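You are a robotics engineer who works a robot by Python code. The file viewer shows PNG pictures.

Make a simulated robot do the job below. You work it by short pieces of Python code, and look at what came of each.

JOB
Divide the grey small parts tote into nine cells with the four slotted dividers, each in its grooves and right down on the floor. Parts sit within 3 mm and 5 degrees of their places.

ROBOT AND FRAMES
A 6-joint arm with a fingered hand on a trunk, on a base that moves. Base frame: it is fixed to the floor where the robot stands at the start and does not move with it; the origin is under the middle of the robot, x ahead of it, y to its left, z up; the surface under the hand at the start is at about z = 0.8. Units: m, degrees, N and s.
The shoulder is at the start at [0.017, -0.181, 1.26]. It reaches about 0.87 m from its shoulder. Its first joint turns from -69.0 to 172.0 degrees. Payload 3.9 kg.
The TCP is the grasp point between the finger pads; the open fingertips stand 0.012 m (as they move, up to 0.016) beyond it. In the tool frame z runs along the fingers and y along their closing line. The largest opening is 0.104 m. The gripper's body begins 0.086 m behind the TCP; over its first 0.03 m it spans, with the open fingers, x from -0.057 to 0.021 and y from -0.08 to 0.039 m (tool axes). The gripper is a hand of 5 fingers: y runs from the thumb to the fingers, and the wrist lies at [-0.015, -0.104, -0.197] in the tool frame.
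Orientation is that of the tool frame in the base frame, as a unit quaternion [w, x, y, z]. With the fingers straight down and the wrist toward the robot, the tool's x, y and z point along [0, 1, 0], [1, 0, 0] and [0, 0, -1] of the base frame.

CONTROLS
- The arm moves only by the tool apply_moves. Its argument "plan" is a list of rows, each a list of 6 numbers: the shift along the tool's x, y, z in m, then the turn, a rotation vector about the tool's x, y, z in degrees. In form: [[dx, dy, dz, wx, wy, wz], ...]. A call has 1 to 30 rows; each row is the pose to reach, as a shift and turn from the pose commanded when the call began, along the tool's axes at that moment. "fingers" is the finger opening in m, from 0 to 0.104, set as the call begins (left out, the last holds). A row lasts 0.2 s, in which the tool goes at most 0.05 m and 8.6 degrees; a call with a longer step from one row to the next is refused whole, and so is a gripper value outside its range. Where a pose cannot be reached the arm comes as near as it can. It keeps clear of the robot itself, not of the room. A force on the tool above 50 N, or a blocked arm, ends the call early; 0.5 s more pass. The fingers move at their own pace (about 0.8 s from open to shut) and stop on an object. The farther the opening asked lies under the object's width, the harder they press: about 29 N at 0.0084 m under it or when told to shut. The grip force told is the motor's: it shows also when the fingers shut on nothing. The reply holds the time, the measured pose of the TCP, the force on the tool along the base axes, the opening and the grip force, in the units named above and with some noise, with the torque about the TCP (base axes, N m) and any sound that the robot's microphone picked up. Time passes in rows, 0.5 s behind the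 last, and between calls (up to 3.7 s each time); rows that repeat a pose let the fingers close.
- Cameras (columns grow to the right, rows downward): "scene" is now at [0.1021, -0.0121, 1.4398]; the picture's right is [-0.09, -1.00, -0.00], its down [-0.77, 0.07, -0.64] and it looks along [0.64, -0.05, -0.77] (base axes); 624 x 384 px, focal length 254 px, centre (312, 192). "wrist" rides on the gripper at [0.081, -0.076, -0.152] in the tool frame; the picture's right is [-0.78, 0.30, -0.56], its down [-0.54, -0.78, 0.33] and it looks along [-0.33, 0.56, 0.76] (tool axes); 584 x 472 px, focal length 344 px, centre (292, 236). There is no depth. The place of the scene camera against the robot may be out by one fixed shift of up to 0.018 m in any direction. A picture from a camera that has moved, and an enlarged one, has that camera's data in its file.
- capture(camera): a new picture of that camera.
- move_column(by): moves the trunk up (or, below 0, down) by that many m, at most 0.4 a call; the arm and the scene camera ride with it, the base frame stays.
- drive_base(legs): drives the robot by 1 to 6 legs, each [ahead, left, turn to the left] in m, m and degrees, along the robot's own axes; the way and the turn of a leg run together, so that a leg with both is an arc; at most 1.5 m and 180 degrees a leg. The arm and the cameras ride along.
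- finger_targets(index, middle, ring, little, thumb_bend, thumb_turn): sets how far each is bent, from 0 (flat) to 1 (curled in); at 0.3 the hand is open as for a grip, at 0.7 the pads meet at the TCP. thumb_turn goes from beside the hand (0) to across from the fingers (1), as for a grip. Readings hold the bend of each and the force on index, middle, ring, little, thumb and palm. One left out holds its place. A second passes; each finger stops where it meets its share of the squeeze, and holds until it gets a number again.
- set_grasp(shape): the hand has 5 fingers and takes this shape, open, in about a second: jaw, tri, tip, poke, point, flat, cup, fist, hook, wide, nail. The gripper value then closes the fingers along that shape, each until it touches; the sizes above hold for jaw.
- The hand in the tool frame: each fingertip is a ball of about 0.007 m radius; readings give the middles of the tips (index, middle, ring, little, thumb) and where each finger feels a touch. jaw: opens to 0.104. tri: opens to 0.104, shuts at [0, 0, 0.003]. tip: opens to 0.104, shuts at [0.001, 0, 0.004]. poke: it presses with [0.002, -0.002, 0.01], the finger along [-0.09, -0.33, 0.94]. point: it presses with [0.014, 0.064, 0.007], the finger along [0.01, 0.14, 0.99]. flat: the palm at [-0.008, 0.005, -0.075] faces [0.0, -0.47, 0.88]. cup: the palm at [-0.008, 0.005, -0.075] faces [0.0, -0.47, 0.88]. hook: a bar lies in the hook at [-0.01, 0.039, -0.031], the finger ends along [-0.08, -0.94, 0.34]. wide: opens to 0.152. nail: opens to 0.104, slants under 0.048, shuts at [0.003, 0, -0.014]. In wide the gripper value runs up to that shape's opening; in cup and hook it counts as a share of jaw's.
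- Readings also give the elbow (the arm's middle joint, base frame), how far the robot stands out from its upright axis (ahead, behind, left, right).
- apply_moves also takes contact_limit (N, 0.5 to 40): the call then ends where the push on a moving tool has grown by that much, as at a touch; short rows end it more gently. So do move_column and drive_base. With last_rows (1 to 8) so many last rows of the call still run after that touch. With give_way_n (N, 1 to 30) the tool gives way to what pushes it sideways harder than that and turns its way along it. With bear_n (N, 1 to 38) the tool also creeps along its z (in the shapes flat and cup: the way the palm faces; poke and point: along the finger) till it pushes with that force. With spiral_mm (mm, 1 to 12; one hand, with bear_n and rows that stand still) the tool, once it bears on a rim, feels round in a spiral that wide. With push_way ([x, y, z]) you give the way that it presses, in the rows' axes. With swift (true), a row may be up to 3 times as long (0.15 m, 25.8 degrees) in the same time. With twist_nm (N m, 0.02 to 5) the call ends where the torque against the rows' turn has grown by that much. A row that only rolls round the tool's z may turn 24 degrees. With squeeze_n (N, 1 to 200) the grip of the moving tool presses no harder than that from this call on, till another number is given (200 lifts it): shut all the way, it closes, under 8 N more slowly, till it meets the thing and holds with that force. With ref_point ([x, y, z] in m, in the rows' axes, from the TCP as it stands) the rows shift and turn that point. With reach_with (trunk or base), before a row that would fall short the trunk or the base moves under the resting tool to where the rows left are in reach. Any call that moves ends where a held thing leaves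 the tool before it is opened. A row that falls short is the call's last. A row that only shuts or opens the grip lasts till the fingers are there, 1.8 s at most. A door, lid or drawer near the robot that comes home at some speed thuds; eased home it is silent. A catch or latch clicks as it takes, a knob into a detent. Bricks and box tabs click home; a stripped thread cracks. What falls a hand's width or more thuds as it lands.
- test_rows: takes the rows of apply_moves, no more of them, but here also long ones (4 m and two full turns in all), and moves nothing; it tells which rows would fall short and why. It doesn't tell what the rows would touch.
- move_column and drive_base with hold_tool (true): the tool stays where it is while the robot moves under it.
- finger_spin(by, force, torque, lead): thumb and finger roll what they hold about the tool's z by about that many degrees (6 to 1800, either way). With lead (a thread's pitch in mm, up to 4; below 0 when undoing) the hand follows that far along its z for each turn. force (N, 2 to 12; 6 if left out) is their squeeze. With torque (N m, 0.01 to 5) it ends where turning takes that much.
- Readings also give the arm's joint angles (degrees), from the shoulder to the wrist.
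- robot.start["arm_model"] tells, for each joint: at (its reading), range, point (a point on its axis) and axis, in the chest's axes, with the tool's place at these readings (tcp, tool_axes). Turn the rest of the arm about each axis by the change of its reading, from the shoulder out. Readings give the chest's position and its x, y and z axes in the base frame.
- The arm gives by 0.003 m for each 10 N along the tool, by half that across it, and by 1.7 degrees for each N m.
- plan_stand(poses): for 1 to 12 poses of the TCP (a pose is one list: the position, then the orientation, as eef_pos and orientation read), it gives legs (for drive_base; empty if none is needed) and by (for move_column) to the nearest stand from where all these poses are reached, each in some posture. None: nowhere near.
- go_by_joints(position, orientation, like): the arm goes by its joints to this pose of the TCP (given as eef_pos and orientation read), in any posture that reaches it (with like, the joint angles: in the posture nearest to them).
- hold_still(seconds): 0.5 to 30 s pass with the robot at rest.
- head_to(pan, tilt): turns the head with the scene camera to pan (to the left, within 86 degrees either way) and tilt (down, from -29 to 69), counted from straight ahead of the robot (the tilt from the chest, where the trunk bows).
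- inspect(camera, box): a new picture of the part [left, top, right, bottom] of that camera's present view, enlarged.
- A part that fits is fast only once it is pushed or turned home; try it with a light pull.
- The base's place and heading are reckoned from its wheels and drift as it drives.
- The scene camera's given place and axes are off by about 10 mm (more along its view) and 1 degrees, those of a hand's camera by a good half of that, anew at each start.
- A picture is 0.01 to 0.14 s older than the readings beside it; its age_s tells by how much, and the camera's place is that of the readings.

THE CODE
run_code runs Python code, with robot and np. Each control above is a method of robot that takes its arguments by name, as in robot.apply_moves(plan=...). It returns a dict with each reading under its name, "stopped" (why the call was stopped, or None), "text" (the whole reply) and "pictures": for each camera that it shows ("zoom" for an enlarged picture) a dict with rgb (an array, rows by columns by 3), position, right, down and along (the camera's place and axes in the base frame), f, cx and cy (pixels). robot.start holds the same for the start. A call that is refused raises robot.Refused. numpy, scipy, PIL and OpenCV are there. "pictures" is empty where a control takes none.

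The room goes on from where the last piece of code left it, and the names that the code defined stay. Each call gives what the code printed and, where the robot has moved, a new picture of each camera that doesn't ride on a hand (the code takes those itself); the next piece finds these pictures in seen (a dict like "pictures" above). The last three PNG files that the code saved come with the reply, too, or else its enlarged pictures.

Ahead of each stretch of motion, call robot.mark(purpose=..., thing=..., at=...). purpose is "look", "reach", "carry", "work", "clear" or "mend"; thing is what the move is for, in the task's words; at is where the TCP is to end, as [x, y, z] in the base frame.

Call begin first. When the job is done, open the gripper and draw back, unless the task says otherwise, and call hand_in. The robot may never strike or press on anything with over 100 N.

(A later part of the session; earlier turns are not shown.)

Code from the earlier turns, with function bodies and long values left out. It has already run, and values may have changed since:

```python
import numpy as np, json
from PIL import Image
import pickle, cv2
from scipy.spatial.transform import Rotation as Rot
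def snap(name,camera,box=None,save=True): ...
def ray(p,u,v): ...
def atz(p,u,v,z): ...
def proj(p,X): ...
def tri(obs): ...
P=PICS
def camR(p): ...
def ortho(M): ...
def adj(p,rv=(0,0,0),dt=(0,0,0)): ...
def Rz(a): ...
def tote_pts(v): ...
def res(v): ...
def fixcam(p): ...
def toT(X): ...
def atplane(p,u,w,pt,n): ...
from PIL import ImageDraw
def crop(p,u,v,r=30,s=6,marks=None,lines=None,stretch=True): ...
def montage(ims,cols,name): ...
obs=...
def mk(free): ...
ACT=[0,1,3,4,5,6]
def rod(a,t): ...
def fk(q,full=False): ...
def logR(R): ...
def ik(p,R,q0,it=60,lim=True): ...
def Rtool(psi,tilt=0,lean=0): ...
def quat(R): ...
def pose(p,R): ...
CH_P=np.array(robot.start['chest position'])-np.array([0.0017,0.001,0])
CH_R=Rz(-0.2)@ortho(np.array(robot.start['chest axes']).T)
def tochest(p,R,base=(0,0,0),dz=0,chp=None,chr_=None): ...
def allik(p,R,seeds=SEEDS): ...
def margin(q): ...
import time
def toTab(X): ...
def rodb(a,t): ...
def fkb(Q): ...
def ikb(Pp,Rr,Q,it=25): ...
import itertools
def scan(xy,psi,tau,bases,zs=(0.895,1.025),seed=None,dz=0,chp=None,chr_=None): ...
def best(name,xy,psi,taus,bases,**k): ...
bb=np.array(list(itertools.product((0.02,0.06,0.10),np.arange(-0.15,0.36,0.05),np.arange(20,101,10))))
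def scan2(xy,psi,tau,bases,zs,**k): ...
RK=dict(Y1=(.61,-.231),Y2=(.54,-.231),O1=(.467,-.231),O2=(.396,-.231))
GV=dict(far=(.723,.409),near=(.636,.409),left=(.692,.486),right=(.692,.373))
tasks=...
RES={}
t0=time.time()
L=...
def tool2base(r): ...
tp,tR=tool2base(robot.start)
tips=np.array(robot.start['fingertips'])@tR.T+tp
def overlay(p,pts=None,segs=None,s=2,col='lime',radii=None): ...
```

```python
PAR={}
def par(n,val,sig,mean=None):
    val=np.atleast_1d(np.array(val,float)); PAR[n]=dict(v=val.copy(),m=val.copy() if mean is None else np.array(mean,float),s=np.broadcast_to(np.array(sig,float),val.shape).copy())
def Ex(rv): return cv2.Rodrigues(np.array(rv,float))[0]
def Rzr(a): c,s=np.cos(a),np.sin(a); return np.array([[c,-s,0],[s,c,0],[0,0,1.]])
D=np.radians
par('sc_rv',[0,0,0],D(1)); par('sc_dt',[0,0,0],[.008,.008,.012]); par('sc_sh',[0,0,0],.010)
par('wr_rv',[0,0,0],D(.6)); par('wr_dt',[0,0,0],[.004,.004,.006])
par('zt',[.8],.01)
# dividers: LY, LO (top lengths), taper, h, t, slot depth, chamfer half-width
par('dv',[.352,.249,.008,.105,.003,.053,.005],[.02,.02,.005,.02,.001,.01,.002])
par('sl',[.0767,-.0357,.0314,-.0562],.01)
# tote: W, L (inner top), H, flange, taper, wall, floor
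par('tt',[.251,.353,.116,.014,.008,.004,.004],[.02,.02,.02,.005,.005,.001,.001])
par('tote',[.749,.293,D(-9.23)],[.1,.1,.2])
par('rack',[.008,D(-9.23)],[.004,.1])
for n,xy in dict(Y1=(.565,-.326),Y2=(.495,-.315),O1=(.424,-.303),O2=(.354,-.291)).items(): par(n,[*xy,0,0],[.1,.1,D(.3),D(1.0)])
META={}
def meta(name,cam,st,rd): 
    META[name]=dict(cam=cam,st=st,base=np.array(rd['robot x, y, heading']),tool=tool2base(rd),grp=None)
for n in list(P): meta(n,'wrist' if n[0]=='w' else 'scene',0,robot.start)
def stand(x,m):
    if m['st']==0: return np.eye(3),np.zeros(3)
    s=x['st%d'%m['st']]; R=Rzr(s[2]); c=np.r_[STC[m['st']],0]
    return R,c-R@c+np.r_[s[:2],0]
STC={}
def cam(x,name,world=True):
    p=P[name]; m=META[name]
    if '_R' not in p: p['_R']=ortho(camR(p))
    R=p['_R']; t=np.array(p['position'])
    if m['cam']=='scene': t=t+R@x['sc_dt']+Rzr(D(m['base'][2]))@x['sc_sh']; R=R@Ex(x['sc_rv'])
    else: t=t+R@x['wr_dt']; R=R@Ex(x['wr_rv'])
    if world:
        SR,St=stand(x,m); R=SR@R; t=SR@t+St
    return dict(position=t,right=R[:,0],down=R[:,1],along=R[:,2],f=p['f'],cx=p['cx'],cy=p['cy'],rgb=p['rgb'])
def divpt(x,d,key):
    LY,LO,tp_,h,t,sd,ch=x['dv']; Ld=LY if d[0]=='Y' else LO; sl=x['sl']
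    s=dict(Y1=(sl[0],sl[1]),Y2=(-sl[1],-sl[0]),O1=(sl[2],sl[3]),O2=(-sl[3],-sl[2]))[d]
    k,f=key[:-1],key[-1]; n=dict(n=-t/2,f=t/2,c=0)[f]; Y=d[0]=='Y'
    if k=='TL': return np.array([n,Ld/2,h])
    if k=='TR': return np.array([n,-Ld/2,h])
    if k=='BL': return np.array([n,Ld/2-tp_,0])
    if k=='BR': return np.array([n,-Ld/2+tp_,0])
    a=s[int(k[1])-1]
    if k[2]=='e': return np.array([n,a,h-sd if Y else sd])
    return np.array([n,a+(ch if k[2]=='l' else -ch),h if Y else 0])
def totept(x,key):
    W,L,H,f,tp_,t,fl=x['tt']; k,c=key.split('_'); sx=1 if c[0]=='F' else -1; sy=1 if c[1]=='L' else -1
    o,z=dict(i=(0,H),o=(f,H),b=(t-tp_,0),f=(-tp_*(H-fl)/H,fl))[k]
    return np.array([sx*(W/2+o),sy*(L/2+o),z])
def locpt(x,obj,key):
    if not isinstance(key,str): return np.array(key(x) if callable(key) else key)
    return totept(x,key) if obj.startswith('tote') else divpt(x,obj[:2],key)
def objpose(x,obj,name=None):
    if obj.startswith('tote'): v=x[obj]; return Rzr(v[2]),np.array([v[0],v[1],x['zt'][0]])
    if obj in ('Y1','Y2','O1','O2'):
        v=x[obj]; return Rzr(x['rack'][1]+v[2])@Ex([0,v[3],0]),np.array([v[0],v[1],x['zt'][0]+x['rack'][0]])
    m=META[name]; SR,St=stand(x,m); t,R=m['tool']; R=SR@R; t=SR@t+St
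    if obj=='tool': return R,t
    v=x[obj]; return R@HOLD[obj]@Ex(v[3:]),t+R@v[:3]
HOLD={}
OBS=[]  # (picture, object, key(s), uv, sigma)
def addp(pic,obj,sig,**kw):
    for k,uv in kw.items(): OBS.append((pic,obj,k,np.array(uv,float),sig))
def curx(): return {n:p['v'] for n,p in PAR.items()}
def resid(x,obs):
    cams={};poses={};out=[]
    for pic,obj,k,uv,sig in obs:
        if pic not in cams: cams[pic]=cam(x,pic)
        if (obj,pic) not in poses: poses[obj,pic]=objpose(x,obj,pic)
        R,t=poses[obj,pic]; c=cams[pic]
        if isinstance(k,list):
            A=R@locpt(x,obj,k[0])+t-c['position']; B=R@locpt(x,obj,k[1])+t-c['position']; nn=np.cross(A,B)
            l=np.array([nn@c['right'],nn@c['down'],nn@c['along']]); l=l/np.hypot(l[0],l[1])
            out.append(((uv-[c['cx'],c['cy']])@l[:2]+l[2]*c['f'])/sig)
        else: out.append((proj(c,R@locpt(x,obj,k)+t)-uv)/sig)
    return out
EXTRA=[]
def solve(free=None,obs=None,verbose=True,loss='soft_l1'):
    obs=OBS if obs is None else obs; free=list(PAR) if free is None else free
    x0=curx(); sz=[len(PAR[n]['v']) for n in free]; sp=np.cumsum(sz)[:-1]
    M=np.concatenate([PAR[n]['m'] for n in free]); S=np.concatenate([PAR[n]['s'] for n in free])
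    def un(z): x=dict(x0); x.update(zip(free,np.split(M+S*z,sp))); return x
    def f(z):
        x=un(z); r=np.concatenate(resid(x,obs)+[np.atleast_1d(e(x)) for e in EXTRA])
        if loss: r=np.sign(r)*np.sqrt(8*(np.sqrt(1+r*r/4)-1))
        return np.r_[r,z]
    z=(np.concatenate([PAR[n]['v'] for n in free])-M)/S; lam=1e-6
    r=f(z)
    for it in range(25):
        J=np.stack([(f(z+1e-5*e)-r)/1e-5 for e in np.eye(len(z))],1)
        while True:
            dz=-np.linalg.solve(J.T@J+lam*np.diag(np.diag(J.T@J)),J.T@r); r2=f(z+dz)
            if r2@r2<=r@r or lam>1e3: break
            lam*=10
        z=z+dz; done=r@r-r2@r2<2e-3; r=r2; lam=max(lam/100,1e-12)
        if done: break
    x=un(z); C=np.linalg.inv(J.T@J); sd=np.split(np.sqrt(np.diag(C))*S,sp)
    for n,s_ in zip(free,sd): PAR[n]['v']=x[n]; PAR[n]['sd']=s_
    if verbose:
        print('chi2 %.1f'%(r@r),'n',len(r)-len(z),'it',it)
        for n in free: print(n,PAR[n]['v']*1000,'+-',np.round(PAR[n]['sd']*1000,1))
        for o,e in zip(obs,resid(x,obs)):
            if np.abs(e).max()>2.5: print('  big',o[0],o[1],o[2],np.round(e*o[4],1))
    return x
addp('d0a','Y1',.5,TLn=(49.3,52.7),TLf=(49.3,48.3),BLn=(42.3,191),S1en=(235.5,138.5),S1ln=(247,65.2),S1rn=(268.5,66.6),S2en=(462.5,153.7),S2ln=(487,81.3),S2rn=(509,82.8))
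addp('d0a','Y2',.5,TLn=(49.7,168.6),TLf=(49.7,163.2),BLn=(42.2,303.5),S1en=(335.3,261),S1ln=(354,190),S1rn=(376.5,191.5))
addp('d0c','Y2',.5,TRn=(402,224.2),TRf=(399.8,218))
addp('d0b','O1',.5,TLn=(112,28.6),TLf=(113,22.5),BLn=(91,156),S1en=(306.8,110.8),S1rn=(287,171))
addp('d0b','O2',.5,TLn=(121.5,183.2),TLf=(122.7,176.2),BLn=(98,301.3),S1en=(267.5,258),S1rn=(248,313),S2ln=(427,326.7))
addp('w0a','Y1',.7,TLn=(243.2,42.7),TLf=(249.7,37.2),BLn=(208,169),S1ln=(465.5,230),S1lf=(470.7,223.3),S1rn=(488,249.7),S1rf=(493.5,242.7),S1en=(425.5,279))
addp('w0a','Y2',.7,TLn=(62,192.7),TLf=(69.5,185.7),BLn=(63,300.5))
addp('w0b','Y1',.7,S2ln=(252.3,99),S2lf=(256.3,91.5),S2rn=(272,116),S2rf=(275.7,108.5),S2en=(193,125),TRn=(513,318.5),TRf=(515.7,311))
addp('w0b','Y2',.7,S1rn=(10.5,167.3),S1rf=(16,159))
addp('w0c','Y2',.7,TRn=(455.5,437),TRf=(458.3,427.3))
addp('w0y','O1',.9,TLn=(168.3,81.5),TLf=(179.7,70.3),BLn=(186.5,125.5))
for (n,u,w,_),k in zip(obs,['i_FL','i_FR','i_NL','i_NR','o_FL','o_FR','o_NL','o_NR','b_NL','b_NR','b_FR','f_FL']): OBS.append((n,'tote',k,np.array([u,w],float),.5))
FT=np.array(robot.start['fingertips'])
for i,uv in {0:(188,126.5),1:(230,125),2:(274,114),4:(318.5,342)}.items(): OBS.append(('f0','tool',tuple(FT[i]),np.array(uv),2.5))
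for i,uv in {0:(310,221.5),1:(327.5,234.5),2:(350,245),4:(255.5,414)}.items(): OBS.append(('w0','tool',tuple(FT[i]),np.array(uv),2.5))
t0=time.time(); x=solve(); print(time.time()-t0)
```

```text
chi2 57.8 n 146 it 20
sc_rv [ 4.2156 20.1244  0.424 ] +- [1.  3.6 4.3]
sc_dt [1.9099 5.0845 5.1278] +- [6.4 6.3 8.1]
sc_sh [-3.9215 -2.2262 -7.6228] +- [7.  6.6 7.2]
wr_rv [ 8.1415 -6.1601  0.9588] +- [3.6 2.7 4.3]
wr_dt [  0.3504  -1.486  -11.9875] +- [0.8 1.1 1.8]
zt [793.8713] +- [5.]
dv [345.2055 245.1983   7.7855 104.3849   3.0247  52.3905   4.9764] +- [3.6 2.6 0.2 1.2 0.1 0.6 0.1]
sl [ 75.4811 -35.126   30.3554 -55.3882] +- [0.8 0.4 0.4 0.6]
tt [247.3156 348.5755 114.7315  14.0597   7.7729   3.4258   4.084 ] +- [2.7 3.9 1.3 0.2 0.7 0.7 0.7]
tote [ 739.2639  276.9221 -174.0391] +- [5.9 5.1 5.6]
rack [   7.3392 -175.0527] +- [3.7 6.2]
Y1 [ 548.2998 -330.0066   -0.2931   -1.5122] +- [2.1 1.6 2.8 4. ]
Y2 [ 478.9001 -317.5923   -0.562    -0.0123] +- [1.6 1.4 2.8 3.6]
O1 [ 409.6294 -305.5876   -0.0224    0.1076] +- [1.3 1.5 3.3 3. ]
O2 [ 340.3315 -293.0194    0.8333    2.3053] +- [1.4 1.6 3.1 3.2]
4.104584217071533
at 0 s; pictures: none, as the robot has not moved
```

```python
TY=-10.0
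c0=cam(x,'s0')
for n,u,w,z in [('edge L',42,277,.794),('edge R',582,322,.794),('foot L',187,331,0),('foot R',428,352,0)]: print(n,toTab(atz(c0,u,w,z)))
tc=toTab(np.r_[x['tote'][:2],0]); print('tote',tc)
RK={d:tuple(toTab(np.r_[x[d][:2],0])[:2]) for d in ('Y1','Y2','O1','O2')}; print(RK)
GV=dict(far=(tc[0]+.0304,tc[1]),near=(tc[0]-.0554,tc[1]),left=(tc[0]-.012,tc[1]+.0755),right=(tc[0]-.012,tc[1]-.035))
bb=np.array(list(itertools.product((0.04,),np.arange(-0.04,0.45,0.04),np.arange(20,91,10))))
def segdist(a,b,c,d):
    s=np.linspace(0,1,25)[:,None]; A=a+s*(b-a); t=np.clip(((A-c)@(d-c))/((d-c)@(d-c)),0,1)[:,None]; return np.linalg.norm(A-c-t*(d-c),axis=1).min()
def vis(base,q,pts):
    B=Rz(base[2]); cp=np.r_[base[:2],0]+B@CH_P; cR=B@CH_R; xx,R,J,A=fk(q,True); W=lambda a:cp+cR@a
    caps=[(J[1],J[2],.055),(J[2],J[3],.055),(J[3],J[4]-A[4]*((J[4]-J[3])@A[4]),.042),(J[4]-A[4]*((J[4]-J[3])@A[4]+np.sign((J[4]-J[3])@A[4])*0.02),J[4]+A[4]*.05*np.sign((J[4]-J[3])@A[4]),.04),(J[4],xx+R@[-.015,0,-.07],.045)]
    eye=np.r_[base[:2],0]+B@[.08,-.02,1.44]
    return [round(min(segdist(eye,np.array(p_),W(a),W(b))-r for a,b,r in caps),2) for p_ in pts]
for g,psi,tau in [('far',0,0),('far',0,15),('near',180,-30),('left',90,-15),('right',90,-30)]:
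    sc,Qs=scan(GV[g],psi,tau,bb,zs=(.88,1.01)); print(g,psi,tau)
    e=[(GV[g][0],tc[1]+.17,.91),(GV[g][0],tc[1]-.17,.91)] if g in('far','near') else [(tc[0]+.12,GV[g][1],.91),(tc[0]-.12,GV[g][1],.91)]
    for i in np.argsort(-sc)[:9]: print('  ',bb[i],round(sc[i]),np.round(Qs[0][i]),np.round(Qs[1][i]),vis(bb[i],Qs[1][i],e))
for i in range(3):
    r=robot.capture(camera='wrist'); print(r.get('eef_pos'),r.get('orientation'),r['pictures']['wrist']['position'],r['pictures']['wrist']['along'],list(r))
```

```text
edge L [0.2911 0.6805 0.794 ]
edge R [ 0.2914 -0.617   0.794 ]
foot L [0.3329 0.6224 0.    ]
foot R [ 0.3356 -0.563   0.    ]
tote [0.6799 0.4011 0.    ]
{'Y1': (np.float64(0.5972749564647751), np.float64(-0.22978177614524717)), 'Y2': (np.float64(0.5267738865227178), np.float64(-0.22960727245542698)), 'O1': (np.float64(0.45647094189893495), np.float64(-0.22981365285088748)), 'O2': (np.float64(0.3860434325538741), np.float64(-0.22946983026063222))}
far 0 0
   [ 0.04  0.12 50.  ] 25 [ 46.   2.  51. -26. -72.  51.] [ 54.   3.  63. -25. -89.  43.] [np.float64(0.02), np.float64(0.02)]
   [ 0.04  0.04 60.  ] 25 [ 53.   8.  38. -26. -69.  60.] [ 58.   8.  52. -24. -86.  50.] [np.float64(0.02), np.float64(0.01)]
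   [ 0.04  0.   70.  ] 24 [ 51.  16.  39. -22. -71.  63.] [ 57.  18.  53. -20. -88.  54.] [np.float64(0.03), np.float64(-0.01)]
   [ 0.04  0.08 60.  ] 23 [ 44.  11.  54. -22. -75.  56.] [ 52.  12.  65. -21. -92.  47.] [np.float64(0.03), np.float64(0.01)]
   [ 0.04  0.44 20.  ] 23 [ 35.  -0.  75. -12. -73.  20.] [ 45.  -0.  84. -12. -92.  16.] [np.float64(0.07), np.float64(0.04)]
   [ 0.04  0.08 50.  ] 23 [ 54.  -0.  36. -30. -66.  57.] [ 60.  -0.  50. -28. -84.  47.] [np.float64(0.02), np.float64(0.01)]
   [ 0.04  0.24 40.  ] 23 [ 38.   1.  68. -22. -75.  40.] [ 47.   1.  77. -21. -92.  32.] [np.float64(0.04), np.float64(0.04)]
   [ 0.04 -0.04 80.  ] 22 [ 48.  25.  39. -16. -72.  66.] [ 54.  28.  53. -15. -90.  57.] [np.float64(0.03), np.float64(-0.02)]
   [ 0.04  0.16 50.  ] 22 [ 40.   6.  62. -23. -76.  48.] [ 49.   6.  72. -22. -93.  40.] [np.float64(0.03), np.float64(0.03)]
far 0 15
   [ 0.04  0.04 60.  ] 31 [ 42.  11.  57. -15. -65.  62.] [ 49.  13.  69. -13. -84.  56.] [np.float64(0.05), np.float64(-0.0)]
   [ 0.04  0.   70.  ] 30 [ 39.  20.  58. -10. -67.  68.] [ 46.  23.  70.  -8. -85.  61.] [np.float64(0.05), np.float64(-0.01)]
   [ 0.04  0.12 50.  ] 29 [ 38.   6.  65. -14. -67.  54.] [ 46.   7.  76. -12. -86.  48.] [np.float64(0.05), np.float64(0.01)]
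   [ 0.04 -0.04 80.  ] 29 [ 35.  30.  59.  -5. -68.  74.] [ 42.  34.  71.  -1. -86.  68.] [np.float64(0.05), np.float64(-0.04)]
   [ 0.04  0.   60.  ] 28 [ 50.   8.  42. -20. -59.  65.] [ 56.   9.  57. -17. -78.  58.] [np.float64(0.04), np.float64(-0.0)]
   [ 0.04 -0.04 70.  ] 28 [ 48.  17.  43. -16. -61.  70.] [ 54.  19.  58. -13. -80.  62.] [np.float64(0.04), np.float64(-0.01)]
   [ 0.04  0.08 60.  ] 27 [ 35.  15.  68. -10. -69.  61.] [ 43.  17.  79.  -8. -88.  55.] [np.float64(0.06), np.float64(-0.0)]
   [ 0.04  0.4  40.  ] 26 [ 12.  31.  97.  16. -70.  49.] [ 21.  40. 108.  25. -89.  52.] [np.float64(0.12), np.float64(-0.02)]
   [ 0.04  0.32 50.  ] 26 [  9.  35.  98.  13. -71.  61.] [ 17.  46. 110.  24. -89.  64.] [np.float64(0.1), np.float64(-0.02)]
near 180 -30
   [ 0.04  0.16 70.  ] 17 [  19.   54.   72.   98.  -96. -130.] [  22.   67.   83.  111.  -98. -116.] [np.float64(0.13), np.float64(0.07)]
   [ 0.04  0.08 80.  ] 17 [  18.   59.   66.  102.  -90. -130.] [  17.   74.   77.  116.  -91. -118.] [np.float64(0.12), np.float64(0.06)]
   [ 0.04  0.28 60.  ] 15 [  15.   56.   78.  101.  -99. -134.] [  17.   71.   88.  117. -100. -122.] [np.float64(0.14), np.float64(0.06)]
   [ 0.04  0.04 80.  ] 15 [  30.   51.   57.   90.  -96. -131.] [  33.   61.   71.  100. -100. -115.] [np.float64(0.12), np.float64(0.07)]
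   [ 0.04  0.   90.  ] 13 [  20.   62.   54.  103.  -88. -132.] [  15.   78.   68.  119.  -87. -120.] [np.float64(0.11), np.float64(0.06)]
   [ 0.04  0.2  70.  ] 12 [   9.   63.   77.  108.  -90. -132.] [   6.   82.   86.  128.  -86. -125.] [np.float64(0.14), np.float64(0.06)]
   [ 0.04  0.44 50.  ] 10 [  10.   62.   76.  106. -105. -146.] [   8.   80.   85.  126. -102. -138.] [np.float64(0.13), np.float64(0.05)]
   [ 0.04  0.12 70.  ] 10 [  29.   47.   66.   88. -100. -130.] [  33.   56.   78.   99. -105. -114.] [np.float64(0.12), np.float64(0.07)]
   [ 0.04  0.32 60.  ] 9 [   6.   64.   80.  110.  -94. -138.] [   0.   87.   88.  133.  -88. -134.] [np.float64(0.14), np.float64(0.05)]
left 90 -15
   [ 0.04  0.04 70.  ] 33 [ 41.  23.  61.  27. -64. -37.] [ 48.  26.  73.  27. -82. -33.] [np.float64(-0.01), np.float64(0.09)]
   [ 0.04  0.04 80.  ] 33 [ 26.  39.  74.  37. -62. -26.] [ 34.  46.  84.  41. -79. -20.] [np.float64(0.02), np.float64(0.13)]
   [ 0.04  0.   80.  ] 33 [ 36.  33.  62.  32. -61. -31.] [ 44.  38.  73.  33. -79. -26.] [np.float64(0.0), np.float64(0.11)]
   [ 0.04  0.24 60.  ] 32 [ 16.  36.  94.  43. -69. -33.] [ 25.  45. 104.  50. -83. -24.] [np.float64(0.03), np.float64(0.13)]
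   [ 0.04  0.12 70.  ] 31 [ 24.  34.  82.  36. -67. -30.] [ 33.  40.  92.  40. -84. -24.] [np.float64(0.02), np.float64(0.13)]
   [ 0.04  0.08 60.  ] 31 [ 45.  14.  60.  23. -66. -44.] [ 52.  15.  71.  22. -84. -38.] [np.float64(-0.01), np.float64(0.07)]
   [ 0.04  0.08 70.  ] 31 [ 33.  28.  73.  31. -67. -34.] [ 41.  32.  83.  33. -84. -29.] [np.float64(0.0), np.float64(0.11)]
   [ 0.04  0.44 40.  ] 29 [ 15.  37.  98.  55. -74. -49.] [ 24.  46. 108.  63. -86. -37.] [np.float64(0.01), np.float64(0.13)]
   [ 0.04  0.16 70.  ] 29 [ 15.  41.  90.  42. -64. -25.] [ 23.  51. 100.  49. -78. -17.] [np.float64(0.04), np.float64(0.13)]
right 90 -30
   [ 0.04 -0.04 70.  ] 36 [ 28.  22.  77.  13. -59. -34.] [ 37.  26.  89.  16. -79. -33.] [np.float64(-0.04), np.float64(0.07)]
   [ 0.04  0.   70.  ] 36 [ 21.  27.  86.  17. -60. -31.] [ 29.  33.  97.  22. -79. -29.] [np.float64(-0.03), np.float64(0.08)]
   [ 0.04  0.   60.  ] 35 [ 32.  12.  76.  11. -61. -43.] [ 41.  14.  87.  12. -80. -42.] [np.float64(-0.03), np.float64(0.05)]
   [ 0.04  0.12 60.  ] 33 [ 12.  29.  99.  24. -62. -35.] [ 21.  37. 110.  31. -80. -29.] [np.float64(-0.0), np.float64(0.09)]
   [ 0.04  0.04 60.  ] 32 [ 26.  17.  85.  15. -63. -42.] [ 35.  20.  96.  17. -83. -39.] [np.float64(-0.03), np.float64(0.06)]
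   [ 0.04  0.04 70.  ] 32 [ 12.  34.  94.  21. -60. -26.] [ 20.  43. 105.  29. -77. -21.] [np.float64(-0.01), np.float64(0.09)]
   [ 0.04  0.08 60.  ] 32 [ 19.  22.  92.  19. -64. -39.] [ 29.  27. 103.  24. -83. -35.] [np.float64(-0.02), np.float64(0.08)]
   [ 0.04 -0.04 60.  ] 32 [ 39.   9.  66.   7. -57. -44.] [ 46.  10.  77.   8. -76. -43.] [np.float64(-0.02), np.float64(0.04)]
   [ 0.04  0.2  50.  ] 31 [ 12.  26. 102.  28. -65. -45.] [ 22.  33. 113.  34. -83. -37.] [np.float64(0.0), np.float64(0.1)]
None None [ 0.4136 -0.1987  1.2167] [ 0.5553 -0.334  -0.7616] ['stopped', 'text', 'taken', 'pictures']
None None [ 0.4136 -0.1987  1.2167] [ 0.5553 -0.334  -0.7616] ['stopped', 'text', 'taken', 'pictures']
None None [ 0.4136 -0.1987  1.2167] [ 0.5553 -0.334  -0.7616] ['stopped', 'text', 'taken', 'pictures']
at 0 s; pictures: none, as the robot has not moved
```

```python
from scipy.spatial.transform import Slerp
from scipy.ndimage import gaussian_filter1d
RD=dict(robot.start); CMD=tool2base(robot.start); ST=0; LOG=[]
WC_R=None
def upd(r,cmd=None):
    global RD,CMD
    RD={k:v for k,v in r.items() if k!='pictures'}; LOG.append(RD)
    CMD=cmd if (cmd is not None and not r['stopped']) else tool2base(r)
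def show(r=None):
    r=RD if r is None else r; p,R=tool2base(r)
    print('t',r['time_s'],'stopped',r['stopped'],'| pos',p,'| err mm',np.round((p-CMD[0])*1000,1),'deg',np.round(np.degrees(logR(R@CMD[1].T)),2),'| F',r['wrist_force'],'T',r['wrist_torque'],'open',r['opening'],'grip',r['finger_force'],r['finger forces'],'q',r['joint angles'],'base',r['robot x, y, heading'])
def rows_from(poses,frm=None):
    p0,R0=CMD if frm is None else frm
    return [[float(a) for a in np.r_[R0.T@(p-p0),np.degrees(logR(R0.T@R))]] for p,R in poses]
def path(wps,v=0.035,w=7.0,blend=0.02,frm=None,ease=True):
    ps=[CMD if frm is None else frm]+[(np.array(p,float),R) for p,R in wps]
    c=[max(np.linalg.norm(b[0]-a[0])/v,np.degrees(np.linalg.norm(logR(a[1].T@b[1])))/w,1e-3) for a,b in zip(ps,ps[1:])]
    S=np.r_[0,np.cumsum(c)]; s=np.linspace(0,S[-1],600)
    X=np.stack([np.interp(s,S,[p[0][k] for p in ps]) for k in range(3)],1)
    Qd=Slerp(S,Rot.from_matrix([p[1] for p in ps]))(s).as_quat()
    for i in range(1,len(Qd)):
        if Qd[i]@Qd[i-1]<0: Qd[i]*=-1
    A=np.c_[X,Qd]
    if len(ps)>2:
        sg=blend/v/(s[1]); n=min(int(4*sg)+1,599); Ap=np.vstack([2*A[0]-A[n:0:-1],A,2*A[-1]-A[-2:-n-2:-1]]); A=gaussian_filter1d(Ap,sg,axis=0,mode='nearest')[n:-n]; A[-1]=np.r_[X[-1],Qd[-1]]
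    N=max(1,int(np.ceil(S[-1]+(1.2 if ease else 0)-1e-6))); wt=np.ones(N)
    if ease and N>=3: wt[0]=.5; wt[-1]=.35
    u=np.cumsum(wt)/wt.sum()*S[-1]
    B=np.stack([np.interp(u,s,A[:,k]) for k in range(7)],1)
    return [(b[:3],Rot.from_quat(b[3:]/np.linalg.norm(b[3:])).as_matrix()) for b in B]
def qnow(): return np.array(RD['joint angles'])[ACT]
def chest(): return np.array(RD['chest position']),ortho(np.array(RD['chest axes']).T)
def check(poses,q=None,ch=None,pr=True):
    cp,cR=chest() if ch is None else ch; q=qnow() if q is None else q; out=[]
    for p,R in poses:
        q,ok=ik(cR.T@(p-cp),cR.T@R,q,lim=False); out.append((q,ok))
    Q=np.array([o[0] for o in out])
    if pr: print('ik ok',all(o[1] for o in out),'min margin %.1f'%min(margin(q) for q in Q),'max step',np.round(np.abs(np.diff(Q,axis=0)).max(),1) if len(Q)>1 else 0,'end',np.round(Q[-1]))
    return Q
def run(poses,**k):
    r=robot.apply_moves(plan=rows_from(poses),**k); upd(r,poses[-1]); show(); 
    if r['stopped']: print(r['text'])
    return r
def shot(name,camera,box=None,save=False):
    p=snap(name,camera,box,save); meta(name,camera,ST,RD); return p
g1=np.r_[x['Y1'][:2],0.935]; R1=Rtool(-10.0)
ps=path([(g1+[0,0,.03],R1),(g1,R1)])
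check(ps); print(robot.test_rows(plan=rows_from(ps))['text'])
robot.mark(purpose='reach',thing='far yellow slotted divider',at=[float(a) for a in g1])
r=run(ps,fingers=0.04); print(r['text'])
shot('w1','wrist',save=True); shot('s1','scene'); shot('s1z','scene',[335,150,491,246],save=True)
```

```text
ik ok True min margin 3.4 max step 5.9 end [ 26.  16.  99.   9. -87.  11.]
every row is in reach
fingertips at the last pose, as now bent (base frame): [[0.605, -0.334, 0.935], [0.603, -0.351, 0.934], [0.6, -0.368, 0.938], [0.596, -0.382, 0.957], [0.489, -0.319, 0.936]]
t 2.3 stopped None | pos [ 0.5447 -0.3288  0.9393] | err mm [-3.6  1.2  4.3] deg [ 0.    0.   -0.23] | F [-0.5, 0.4, -0.3] T [-0.01, 0.03, -0.02] open 0.038 grip 0.0 [0.0, 0.1, 0.1, 0.1, 0.0, 0.1] q [25.6, 15.5, 0.0, 101.3, 8.9, -88.8, 11.2] base [0.0017, 0.001, 0.2]
time_s: 2.3
eef_pos: [0.5447, -0.3288, 0.9393]
orientation: [0.0, 0.767, 0.641, 0.0]
wrist_force: [-0.5, 0.4, -0.3]
wrist_torque: [-0.01, 0.03, -0.02]
opening: 0.038
finger_force: 0.0
shape: jaw
bend: [0.55, 0.55, 0.55, 0.54, 0.56, 1.0]
finger forces: [0.0, 0.1, 0.1, 0.1, 0.0, 0.1]
fingertips: [[0.0062, 0.0273, 0.0042], [-0.0118, 0.0272, 0.0038], [-0.0273, 0.0277, -0.001], [-0.0425, 0.0299, -0.0118], [-0.0007, -0.0282, 0.0032]]
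joint angles: [25.6, 15.5, 0.0, 101.3, 8.9, -88.8, 11.2]
elbow: [0.1771, -0.2699, 0.9816]
joints allow a turn about the tool's z of: [100.0, -100.0]
trunk travel left (down, up): [-0.363, 0.094]
robot x, y, heading: [0.0017, 0.001, 0.2]
stands out: [0.606, 0.284, 0.284, 0.395]
chest position: [-0.0226, -0.0037, 1.2592]
chest axes: [[0.9997, 0.0001, -0.0257], [0.0, 1.0, 0.0027], [0.0257, -0.0027, 0.9997]]
head pan, tilt: [-4.9, 48.9]
at 2 s; pictures: scene, w1.png, s1z.png
```

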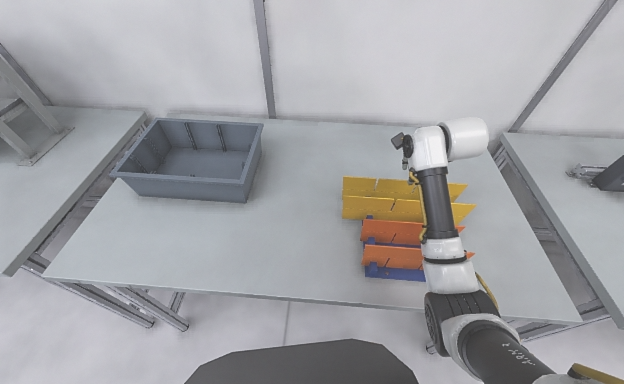

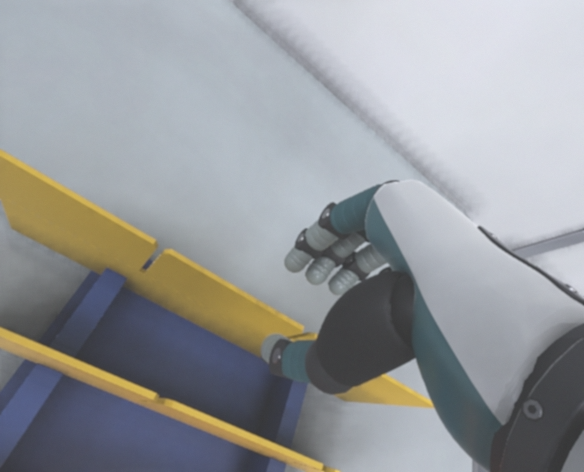

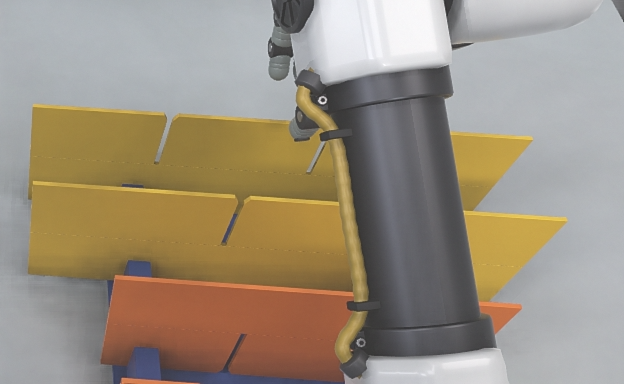

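```python
from scipy.ndimage import map_coordinates
def mosaic(name,camera,box=None):
    tw,th,k,Wd,Ht=(104,64,6,624,384) if camera=='scene' else (146,118,4,584,472)
    l,t,r_,b=box or (0,0,Wd,Ht); nx=int(np.ceil((r_-l)/tw)); ny=int(np.ceil((b-t)/th)); nx=min(nx,k); ny=min(ny,k)
    l=int(np.clip((l+r_)/2-nx*tw/2,0,Wd-nx*tw)); t=int(np.clip((t+b)/2-ny*th/2,0,Ht-ny*th))
    M=np.zeros((ny*Ht,nx*Wd,3),np.uint8); p0=None
    for j in range(ny):
        for i in range(nx):
            p=robot.inspect(camera=camera,box=[l+i*tw,t+j*th,l+(i+1)*tw,t+(j+1)*th])['pictures']['zoom']
            if p0 is None: p0=dict(p)
            M[j*Ht:(j+1)*Ht,i*Wd:(i+1)*Wd]=p['rgb']
    p0['rgb']=M; P[name]=p0; meta(name,camera,ST,RD); return p0
par('sw',[.002],.001)
def dspec(x,d):
    LY,LO,tp_,h,t,sd,ch=x['dv']; sl=x['sl']
    return dict(Y1=(sl[0],sl[1]),Y2=(-sl[1],-sl[0]),O1=(sl[2],sl[3]),O2=(-sl[3],-sl[2]))[d]
def slotkey(d,i,side,f,end):
    def fn(x):
        LY,LO,tp_,h,t,sd,ch=x['dv']; Y=d[0]=='Y'; z=(h-sd if Y else sd) if end else (h-.004 if Y else .004)
        return (dict(n=-t/2,f=t/2)[f],dspec(x,d)[i]+side*x['sw'][0],z)
    fn.__name__='slot%d%+d%s'%(i,side,f); return fn
def findedge(c,A,B,inward,feat,k,thr,valid=None,step=10,minn=5,trim=6):
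    # A,B: 3D ends; inward: 3D point on the side where the feature is higher
    o=c['position']; za,zb=(A-o)@c['along'],(B-o)@c['along']
    if za<.03 and zb<.03: return None
    if za<.03: A=A+(B-A)*(.03-za)/(zb-za)
    if zb<.03: B=B+(A-B)*(.03-zb)/(za-zb)
    a,b=proj(c,A),proj(c,B); Ln=np.linalg.norm(b-a)
    if Ln<2*trim+step: return None
    e=(b-a)/Ln; n=np.array([-e[1],e[0]]); mid=(A+B)/2
    if (proj(c,mid+inward*1e-3)-proj(c,mid))@n<0: n=-n
    s=np.arange(trim,Ln-trim,min(step,(Ln-2*trim)/10)); pts=a+s[:,None]*e; Hh,Ww=c['rgb'].shape[:2]; mg=k+8
    ok=(pts[:,0]>mg)&(pts[:,0]<Ww-mg)&(pts[:,1]>mg)&(pts[:,1]<Hh-mg); s=s[ok]; pts=pts[ok]
    if len(s)<minn: return None
    tt=np.arange(-k-5,k+5.01,.25); al=np.arange(-3,3.1,1.)
    G=pts[:,None,None,:]+tt[None,:,None,None]*n+al[None,None,:,None]*e-.5
    rgb=np.stack([map_coordinates(c['rgb'][...,ch],[G[...,1],G[...,0]],order=1,output=float) for ch in range(3)],-1).mean(2)
    F=feat(rgb); g=gaussian_filter1d(F,3.5,axis=1,order=1)*4
    gi=g[:,20:-20]; j=gi.argmax(1); pk=gi.max(1); good=(pk>thr)&(j>0)&(j<gi.shape[1]-1); j=j+20; ii=np.arange(len(j))
    den=g[ii,j-1]-2*g[ii,j]+g[ii,j+1]; off=tt[j]+.25*.5*(g[ii,j-1]-g[ii,j+1])/np.where(np.abs(den)<1e-9,-1e-9,den)
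    if valid is not None: good&=valid(rgb[ii,j+9],rgb[ii,j-12])
    s=s[good];off=off[good]
    if len(s)<minn: return None
    best=None; rg=np.random.default_rng(0)
    for _ in range(150):
        i1,i2=rg.choice(len(s),2,replace=False); m=(off[i2]-off[i1])/(s[i2]-s[i1])
        if abs(m)>max(.01,2*k/max(s[-1]-s[0],1)) or abs(m)>.08: continue
        inl=np.abs(off-off[i1]-m*(s-s[i1]))<.5
        if best is None or inl.sum()>best.sum(): best=inl
    if best is None or best.sum()<minn or best.sum()<.35*len(s): return None
    co=np.polyfit(s[best],off[best],1); se=np.percentile(s[best],[8,92])
    return a+se[:,None]*e+np.polyval(co,se)[:,None]*n,int(best.sum()),a+s[best,None]*e+off[best,None]*n
chroma=lambda c:c[...,0]-c[...,2]
lum=lambda c:c.mean(-1)
def isdiv(c,d):
    R_,G_,B_=c[...,0],c[...,1],c[...,2]; h=(G_-B_)/np.maximum(R_-B_,1)
    return (R_-B_>22)&((h>.55) if d[0]=='Y' else (h<.55))
DBG={}
def measure_div(pic,obj,k=4,sig=None,slots=True):
    x=curx(); c=cam(x,pic); R,t=objpose(x,obj,pic); d=obj[:2]; W=lambda key:R@locpt(x,obj,key)+t
    loc=R.T@(c['position']-t); nf,ff=('n','f') if loc[0]<0 else ('f','n'); out=[]; sig=sig or (.35 if META[pic]['cam']=='scene' else .6)
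    E=[(lambda f:'TL'+f,lambda f:'TR'+f,(0,0,1)),(lambda f:'BL'+f,lambda f:'BR'+f,(0,0,-1)),(lambda f:'TL'+f,lambda f:'BL'+f,(0,1,-.075)),(lambda f:'TR'+f,lambda f:'BR'+f,(0,-1,-.075))]
    if slots:
        for i in (0,1):
            for sd_ in (1,-1): E.append((lambda f,i=i,sd_=sd_:slotkey(d,i,sd_,f,0),lambda f,i=i,sd_=sd_:slotkey(d,i,sd_,f,1),(0,-sd_,0)))
    for ie,(ka,kb,m) in enumerate(E):
        m=np.array(m,float); sees=(loc-locpt(x,obj,ka(nf)))@m>0; f=ff if sees else nf
        if ie>=4 and sees: continue
        A,B=W(ka(f)),W(kb(f)); inw=-R@m
        if ie==0 and sees: inw=R@np.array([np.sign(loc[0]),0,0])
        r=findedge(c,A,B,inw,chroma,k,3,lambda i,o:isdiv(i,d)&(chroma(o)<.45*chroma(i)+(0 if ie<4 else 15)))
        if r is not None: out.append((pic,obj,[ka(f),kb(f)],r[0],sig*(1 if r[1]>12 else 1.6)*(1.5 if ie>=4 else 1))); DBG.setdefault(pic,[]).append(r[2])
        if ie==0 and sees:
            r=findedge(c,W(ka(nf)),W(kb(nf)),R@np.array([-np.sign(loc[0]),0,0]),lum,k,1.5,lambda i,o:isdiv(i,d)&isdiv(o,d))
            if r is not None and r[1]>12: out.append((pic,obj,[ka(nf),kb(nf)],r[0],sig)); DBG.setdefault(pic,[]).append(r[2])
    return out
def setobs(pic,obj,new):
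    global OBS
    OBS=[o for o in OBS if not(o[0]==pic and o[1]==obj and isinstance(o[2],list))]+new
def dbg(pic,name,objs=(),w=1500,box=None):
    x=curx(); c=cam(x,pic); im=Image.fromarray(P[pic]['rgb']); box=box or (0,0,im.width,im.height); im=im.crop(box); s=w/im.width; im=im.resize((w,int(im.height*s)),Image.LANCZOS); d=ImageDraw.Draw(im); o=np.array(box[:2])
    for ob in objs:
        R,t=objpose(x,ob,pic)
        loops=[['i_FL','i_FR','i_NR','i_NL'],['o_FL','o_FR','o_NR','o_NL'],['f_FL','f_FR','f_NR','f_NL']] if ob.startswith('tote') else [['TLc','TRc','BRc','BLc']]
        for lp in loops:
            for a,b in zip(lp,lp[1:]+lp[:1]):
                Xs=np.linspace(R@locpt(x,ob,a)+t,R@locpt(x,ob,b)+t,40); Xs=Xs[(Xs-c['position'])@c['along']>.02]
                if len(Xs)>1: d.line([tuple(q) for q in (proj(c,Xs)-o)*s],fill='cyan')
    for pts in DBG.get(pic,[]):
        for u,v_ in (pts-o)*s: d.ellipse([u-1.5,v_-1.5,u+1.5,v_+1.5],fill='red')
    im.save(name)
t0=time.time(); mosaic('W1','wrist',(0,118,584,472)); mosaic('S1','scene',(335,165,490,290)); mosaic('T1','scene',(100,105,280,215)); print(time.time()-t0)
for k in (14,4):
    DBG.clear()
    for pic,ds in (('W1',('Y1','Y2')),('S1',('Y1','Y2','O1','O2'))):
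        for d in ds: setobs(pic,d,measure_div(pic,d,k=k if pic[0]=='W' else 3))
    x=solve(verbose=k==4)
dbg('W1','o1.png',('Y1','Y2')); dbg('S1','o2.png',('Y1','Y2','O1','O2'))
```

```text
14.796974658966064
chi2 89.8 n 216 it 3
sc_rv [ 3.9011 24.5768  5.1807] +- [0.8 2.2 2.6]
sc_dt [1.2945 4.3982 7.8562] +- [6.3 6.3 7.8]
sc_sh [-1.5835 -1.5215 -8.1262] +- [6.9 6.3 7.1]
wr_rv [ 1.4763 -5.8525  5.2699] +- [1.6 1.4 2.8]
wr_dt [ -0.1321  -2.8013 -12.8794] +- [0.5 0.6 1.6]
zt [799.392] +- [3.8]
dv [340.4915 241.3914   7.6749 102.6431   3.0201  51.5607   4.8964] +- [0.6 0.4 0.1 0.3 0.  0.2 0.1]
sl [ 74.4578 -34.6543  29.7867 -54.5685] +- [0.2 0.1 0.1 0.2]
tt [244.1569 344.0883 113.2987  13.8776   7.7451   3.4727   4.0322] +- [1.5 2.2 0.7 0.2 0.7 0.7 0.7]
tote [ 737.4939  270.0166 -180.3885] +- [4.6 2.4 3.3]
rack [   8.389  -182.0118] +- [3.7 4.2]
Y1 [ 544.2136 -327.5954    0.4381    3.2423] +- [0.9 0.9 2.6 1.6]
Y2 [ 476.1505 -315.0004    0.0677    1.1815] +- [0.9 0.7 2.6 1.4]
O1 [ 407.7918 -302.4203   -0.3518    2.3035] +- [1.  0.6 2.7 1.6]
O2 [ 339.5463 -289.7652   -0.2358    1.871 ] +- [1.  0.6 2.7 1.6]
sw [1.9262] +- [0.1]
  big d0b O2 TLn [1.4 0.4]
  big W1 Y2 ['BLn', 'BRn'] [-3.   0.9]
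at 2 s; pictures: o1.png, o2.png
```

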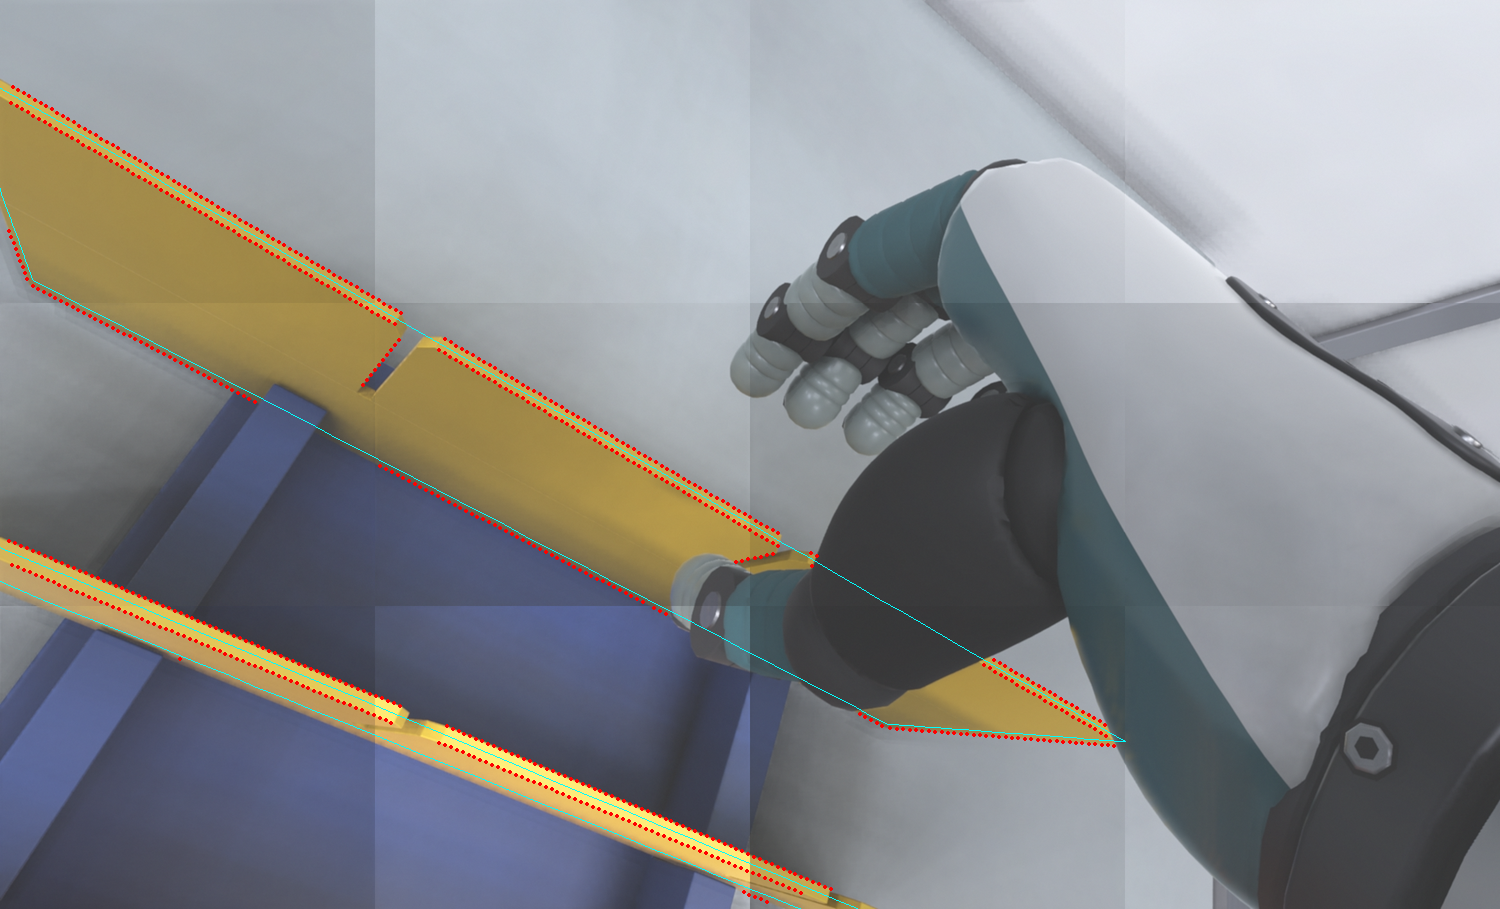

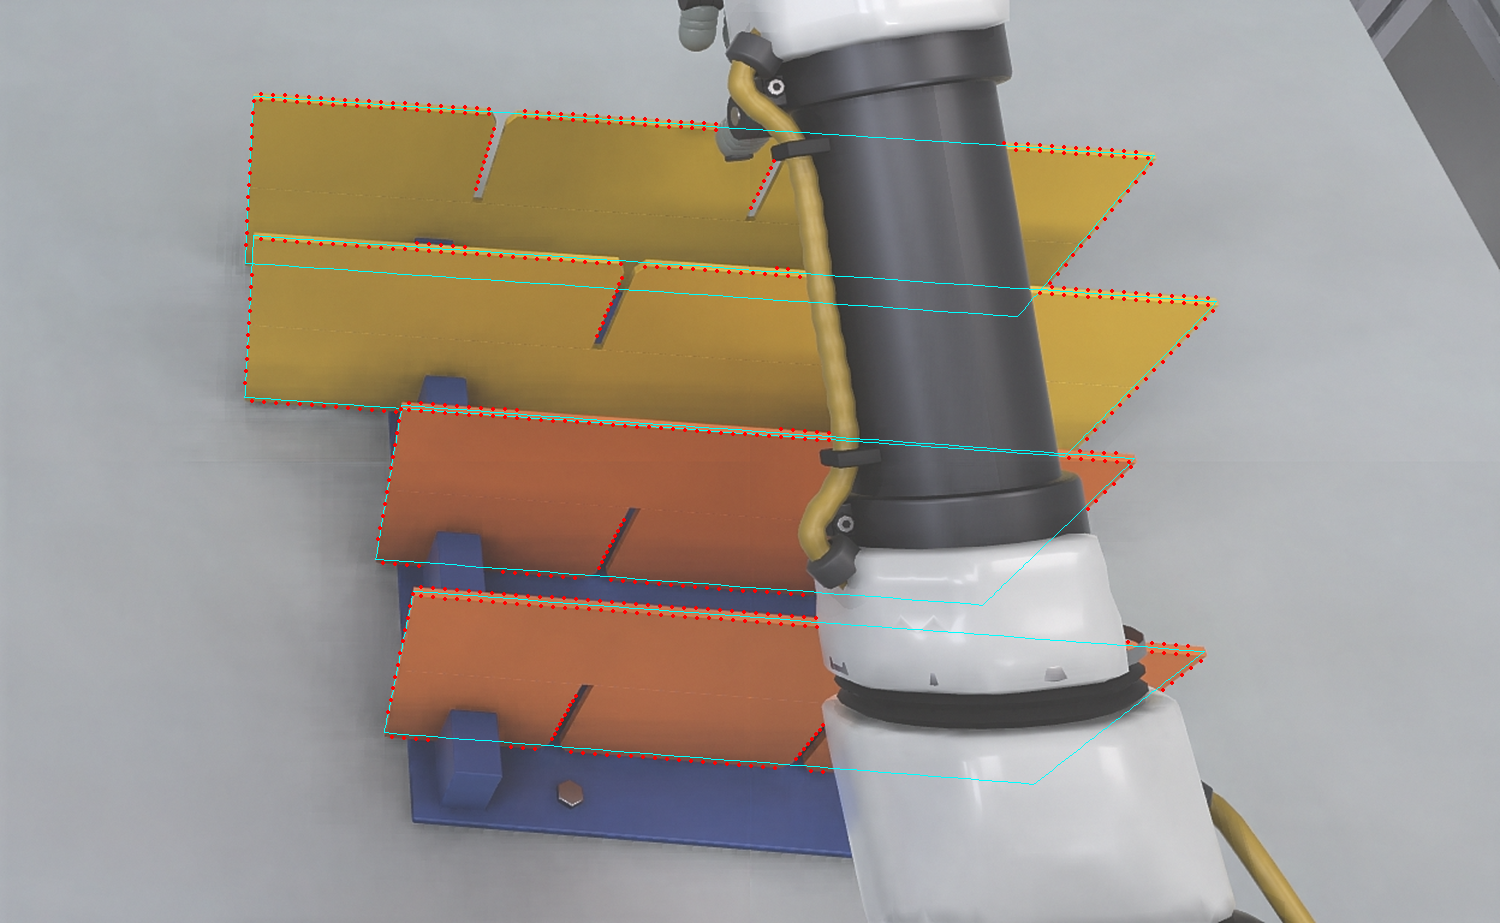

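```python
CMD=tool2base(RD)
R1=Rtool(np.degrees(x['rack'][1])); g=np.r_[x['Y1'][:2]+[.0003,0],0.886]
robot.mark(purpose='reach',thing='far yellow slotted divider',at=[float(a) for a in g])
r=run(path([(g,R1)],v=.03))
r=run([CMD],fingers=0.0); print(r['text'])
mosaic('W2','wrist',(0,118,584,472)); 
DBG.clear(); dbg('W2','o1.png',('Y1','Y2'))
```

```text
t 3.3 stopped None | pos [ 0.5452 -0.3283  0.883 ] | err mm [ 0.7 -0.7 -3. ] deg [0.01 0.16 0.29] | F [-0.2, -0.3, 0.1] T [-0.03, -0.01, 0.03] open 0.038 grip 0.1 [0.1, 0.1, 0.0, 0.0, 0.0, 0.0] q [21.7, 14.1, 0.0, 95.9, 7.5, -79.8, 10.6] base [0.0017, 0.001, 0.2]
t 5.6 stopped None | pos [ 0.5453 -0.3283  0.8832] | err mm [ 0.8 -0.7 -2.8] deg [0.   0.   0.61] | F [0.2, 0.0, 0.7] T [0.01, -0.05, 0.16] open 0.0 grip 29.4 [17.6, 4.5, 5.0, 2.2, 28.8, 0.0] q [21.7, 14.2, 0.0, 96.0, 7.7, -79.8, 10.4] base [0.0017, 0.001, 0.2]
time_s: 5.6
eef_pos: [0.5453, -0.3283, 0.8832]
orientation: [0.0, 0.765, 0.644, 0.0]
wrist_force: [0.2, 0.0, 0.7]
mean force: [0.23, 0.02, 0.41]
wrist_torque: [0.01, -0.05, 0.16]
opening: 0.0
finger_force: 29.4
shape: jaw
bend: [0.69, 0.71, 0.71, 0.72, 0.69, 1.0]
finger forces: [17.6, 4.5, 5.0, 2.2, 28.8, 0.0]
fingertips: [[0.006, 0.0035, 0.0045], [-0.0105, 0.004, 0.0021], [-0.0274, 0.0046, 0.001], [-0.0428, 0.0031, -0.0126], [0.0004, -0.0076, 0.0037]]
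touch: [[0.0063, -0.0011, 0.0048], [-0.0099, -0.001, 0.0035], [-0.0267, -0.0015, 0.0015], [-0.0429, -0.0021, -0.0114], [-0.0003, -0.004, 0.0031]]
joint angles: [21.7, 14.2, 0.0, 96.0, 7.7, -79.8, 10.4]
elbow: [0.158, -0.2631, 0.9704]
joints allow a turn about the tool's z of: [130.0, -110.0]
trunk travel left (down, up): [-0.363, 0.094]
robot x, y, heading: [0.0017, 0.001, 0.2]
stands out: [0.591, 0.284, 0.284, 0.395]
chest position: [-0.0225, -0.0038, 1.2592]
chest axes: [[0.9997, 0.0001, -0.0258], [0.0, 1.0, 0.0027], [0.0258, -0.0027, 0.9997]]
head pan, tilt: [-4.9, 48.9]
at 6 s; pictures: scene, o1.png
```

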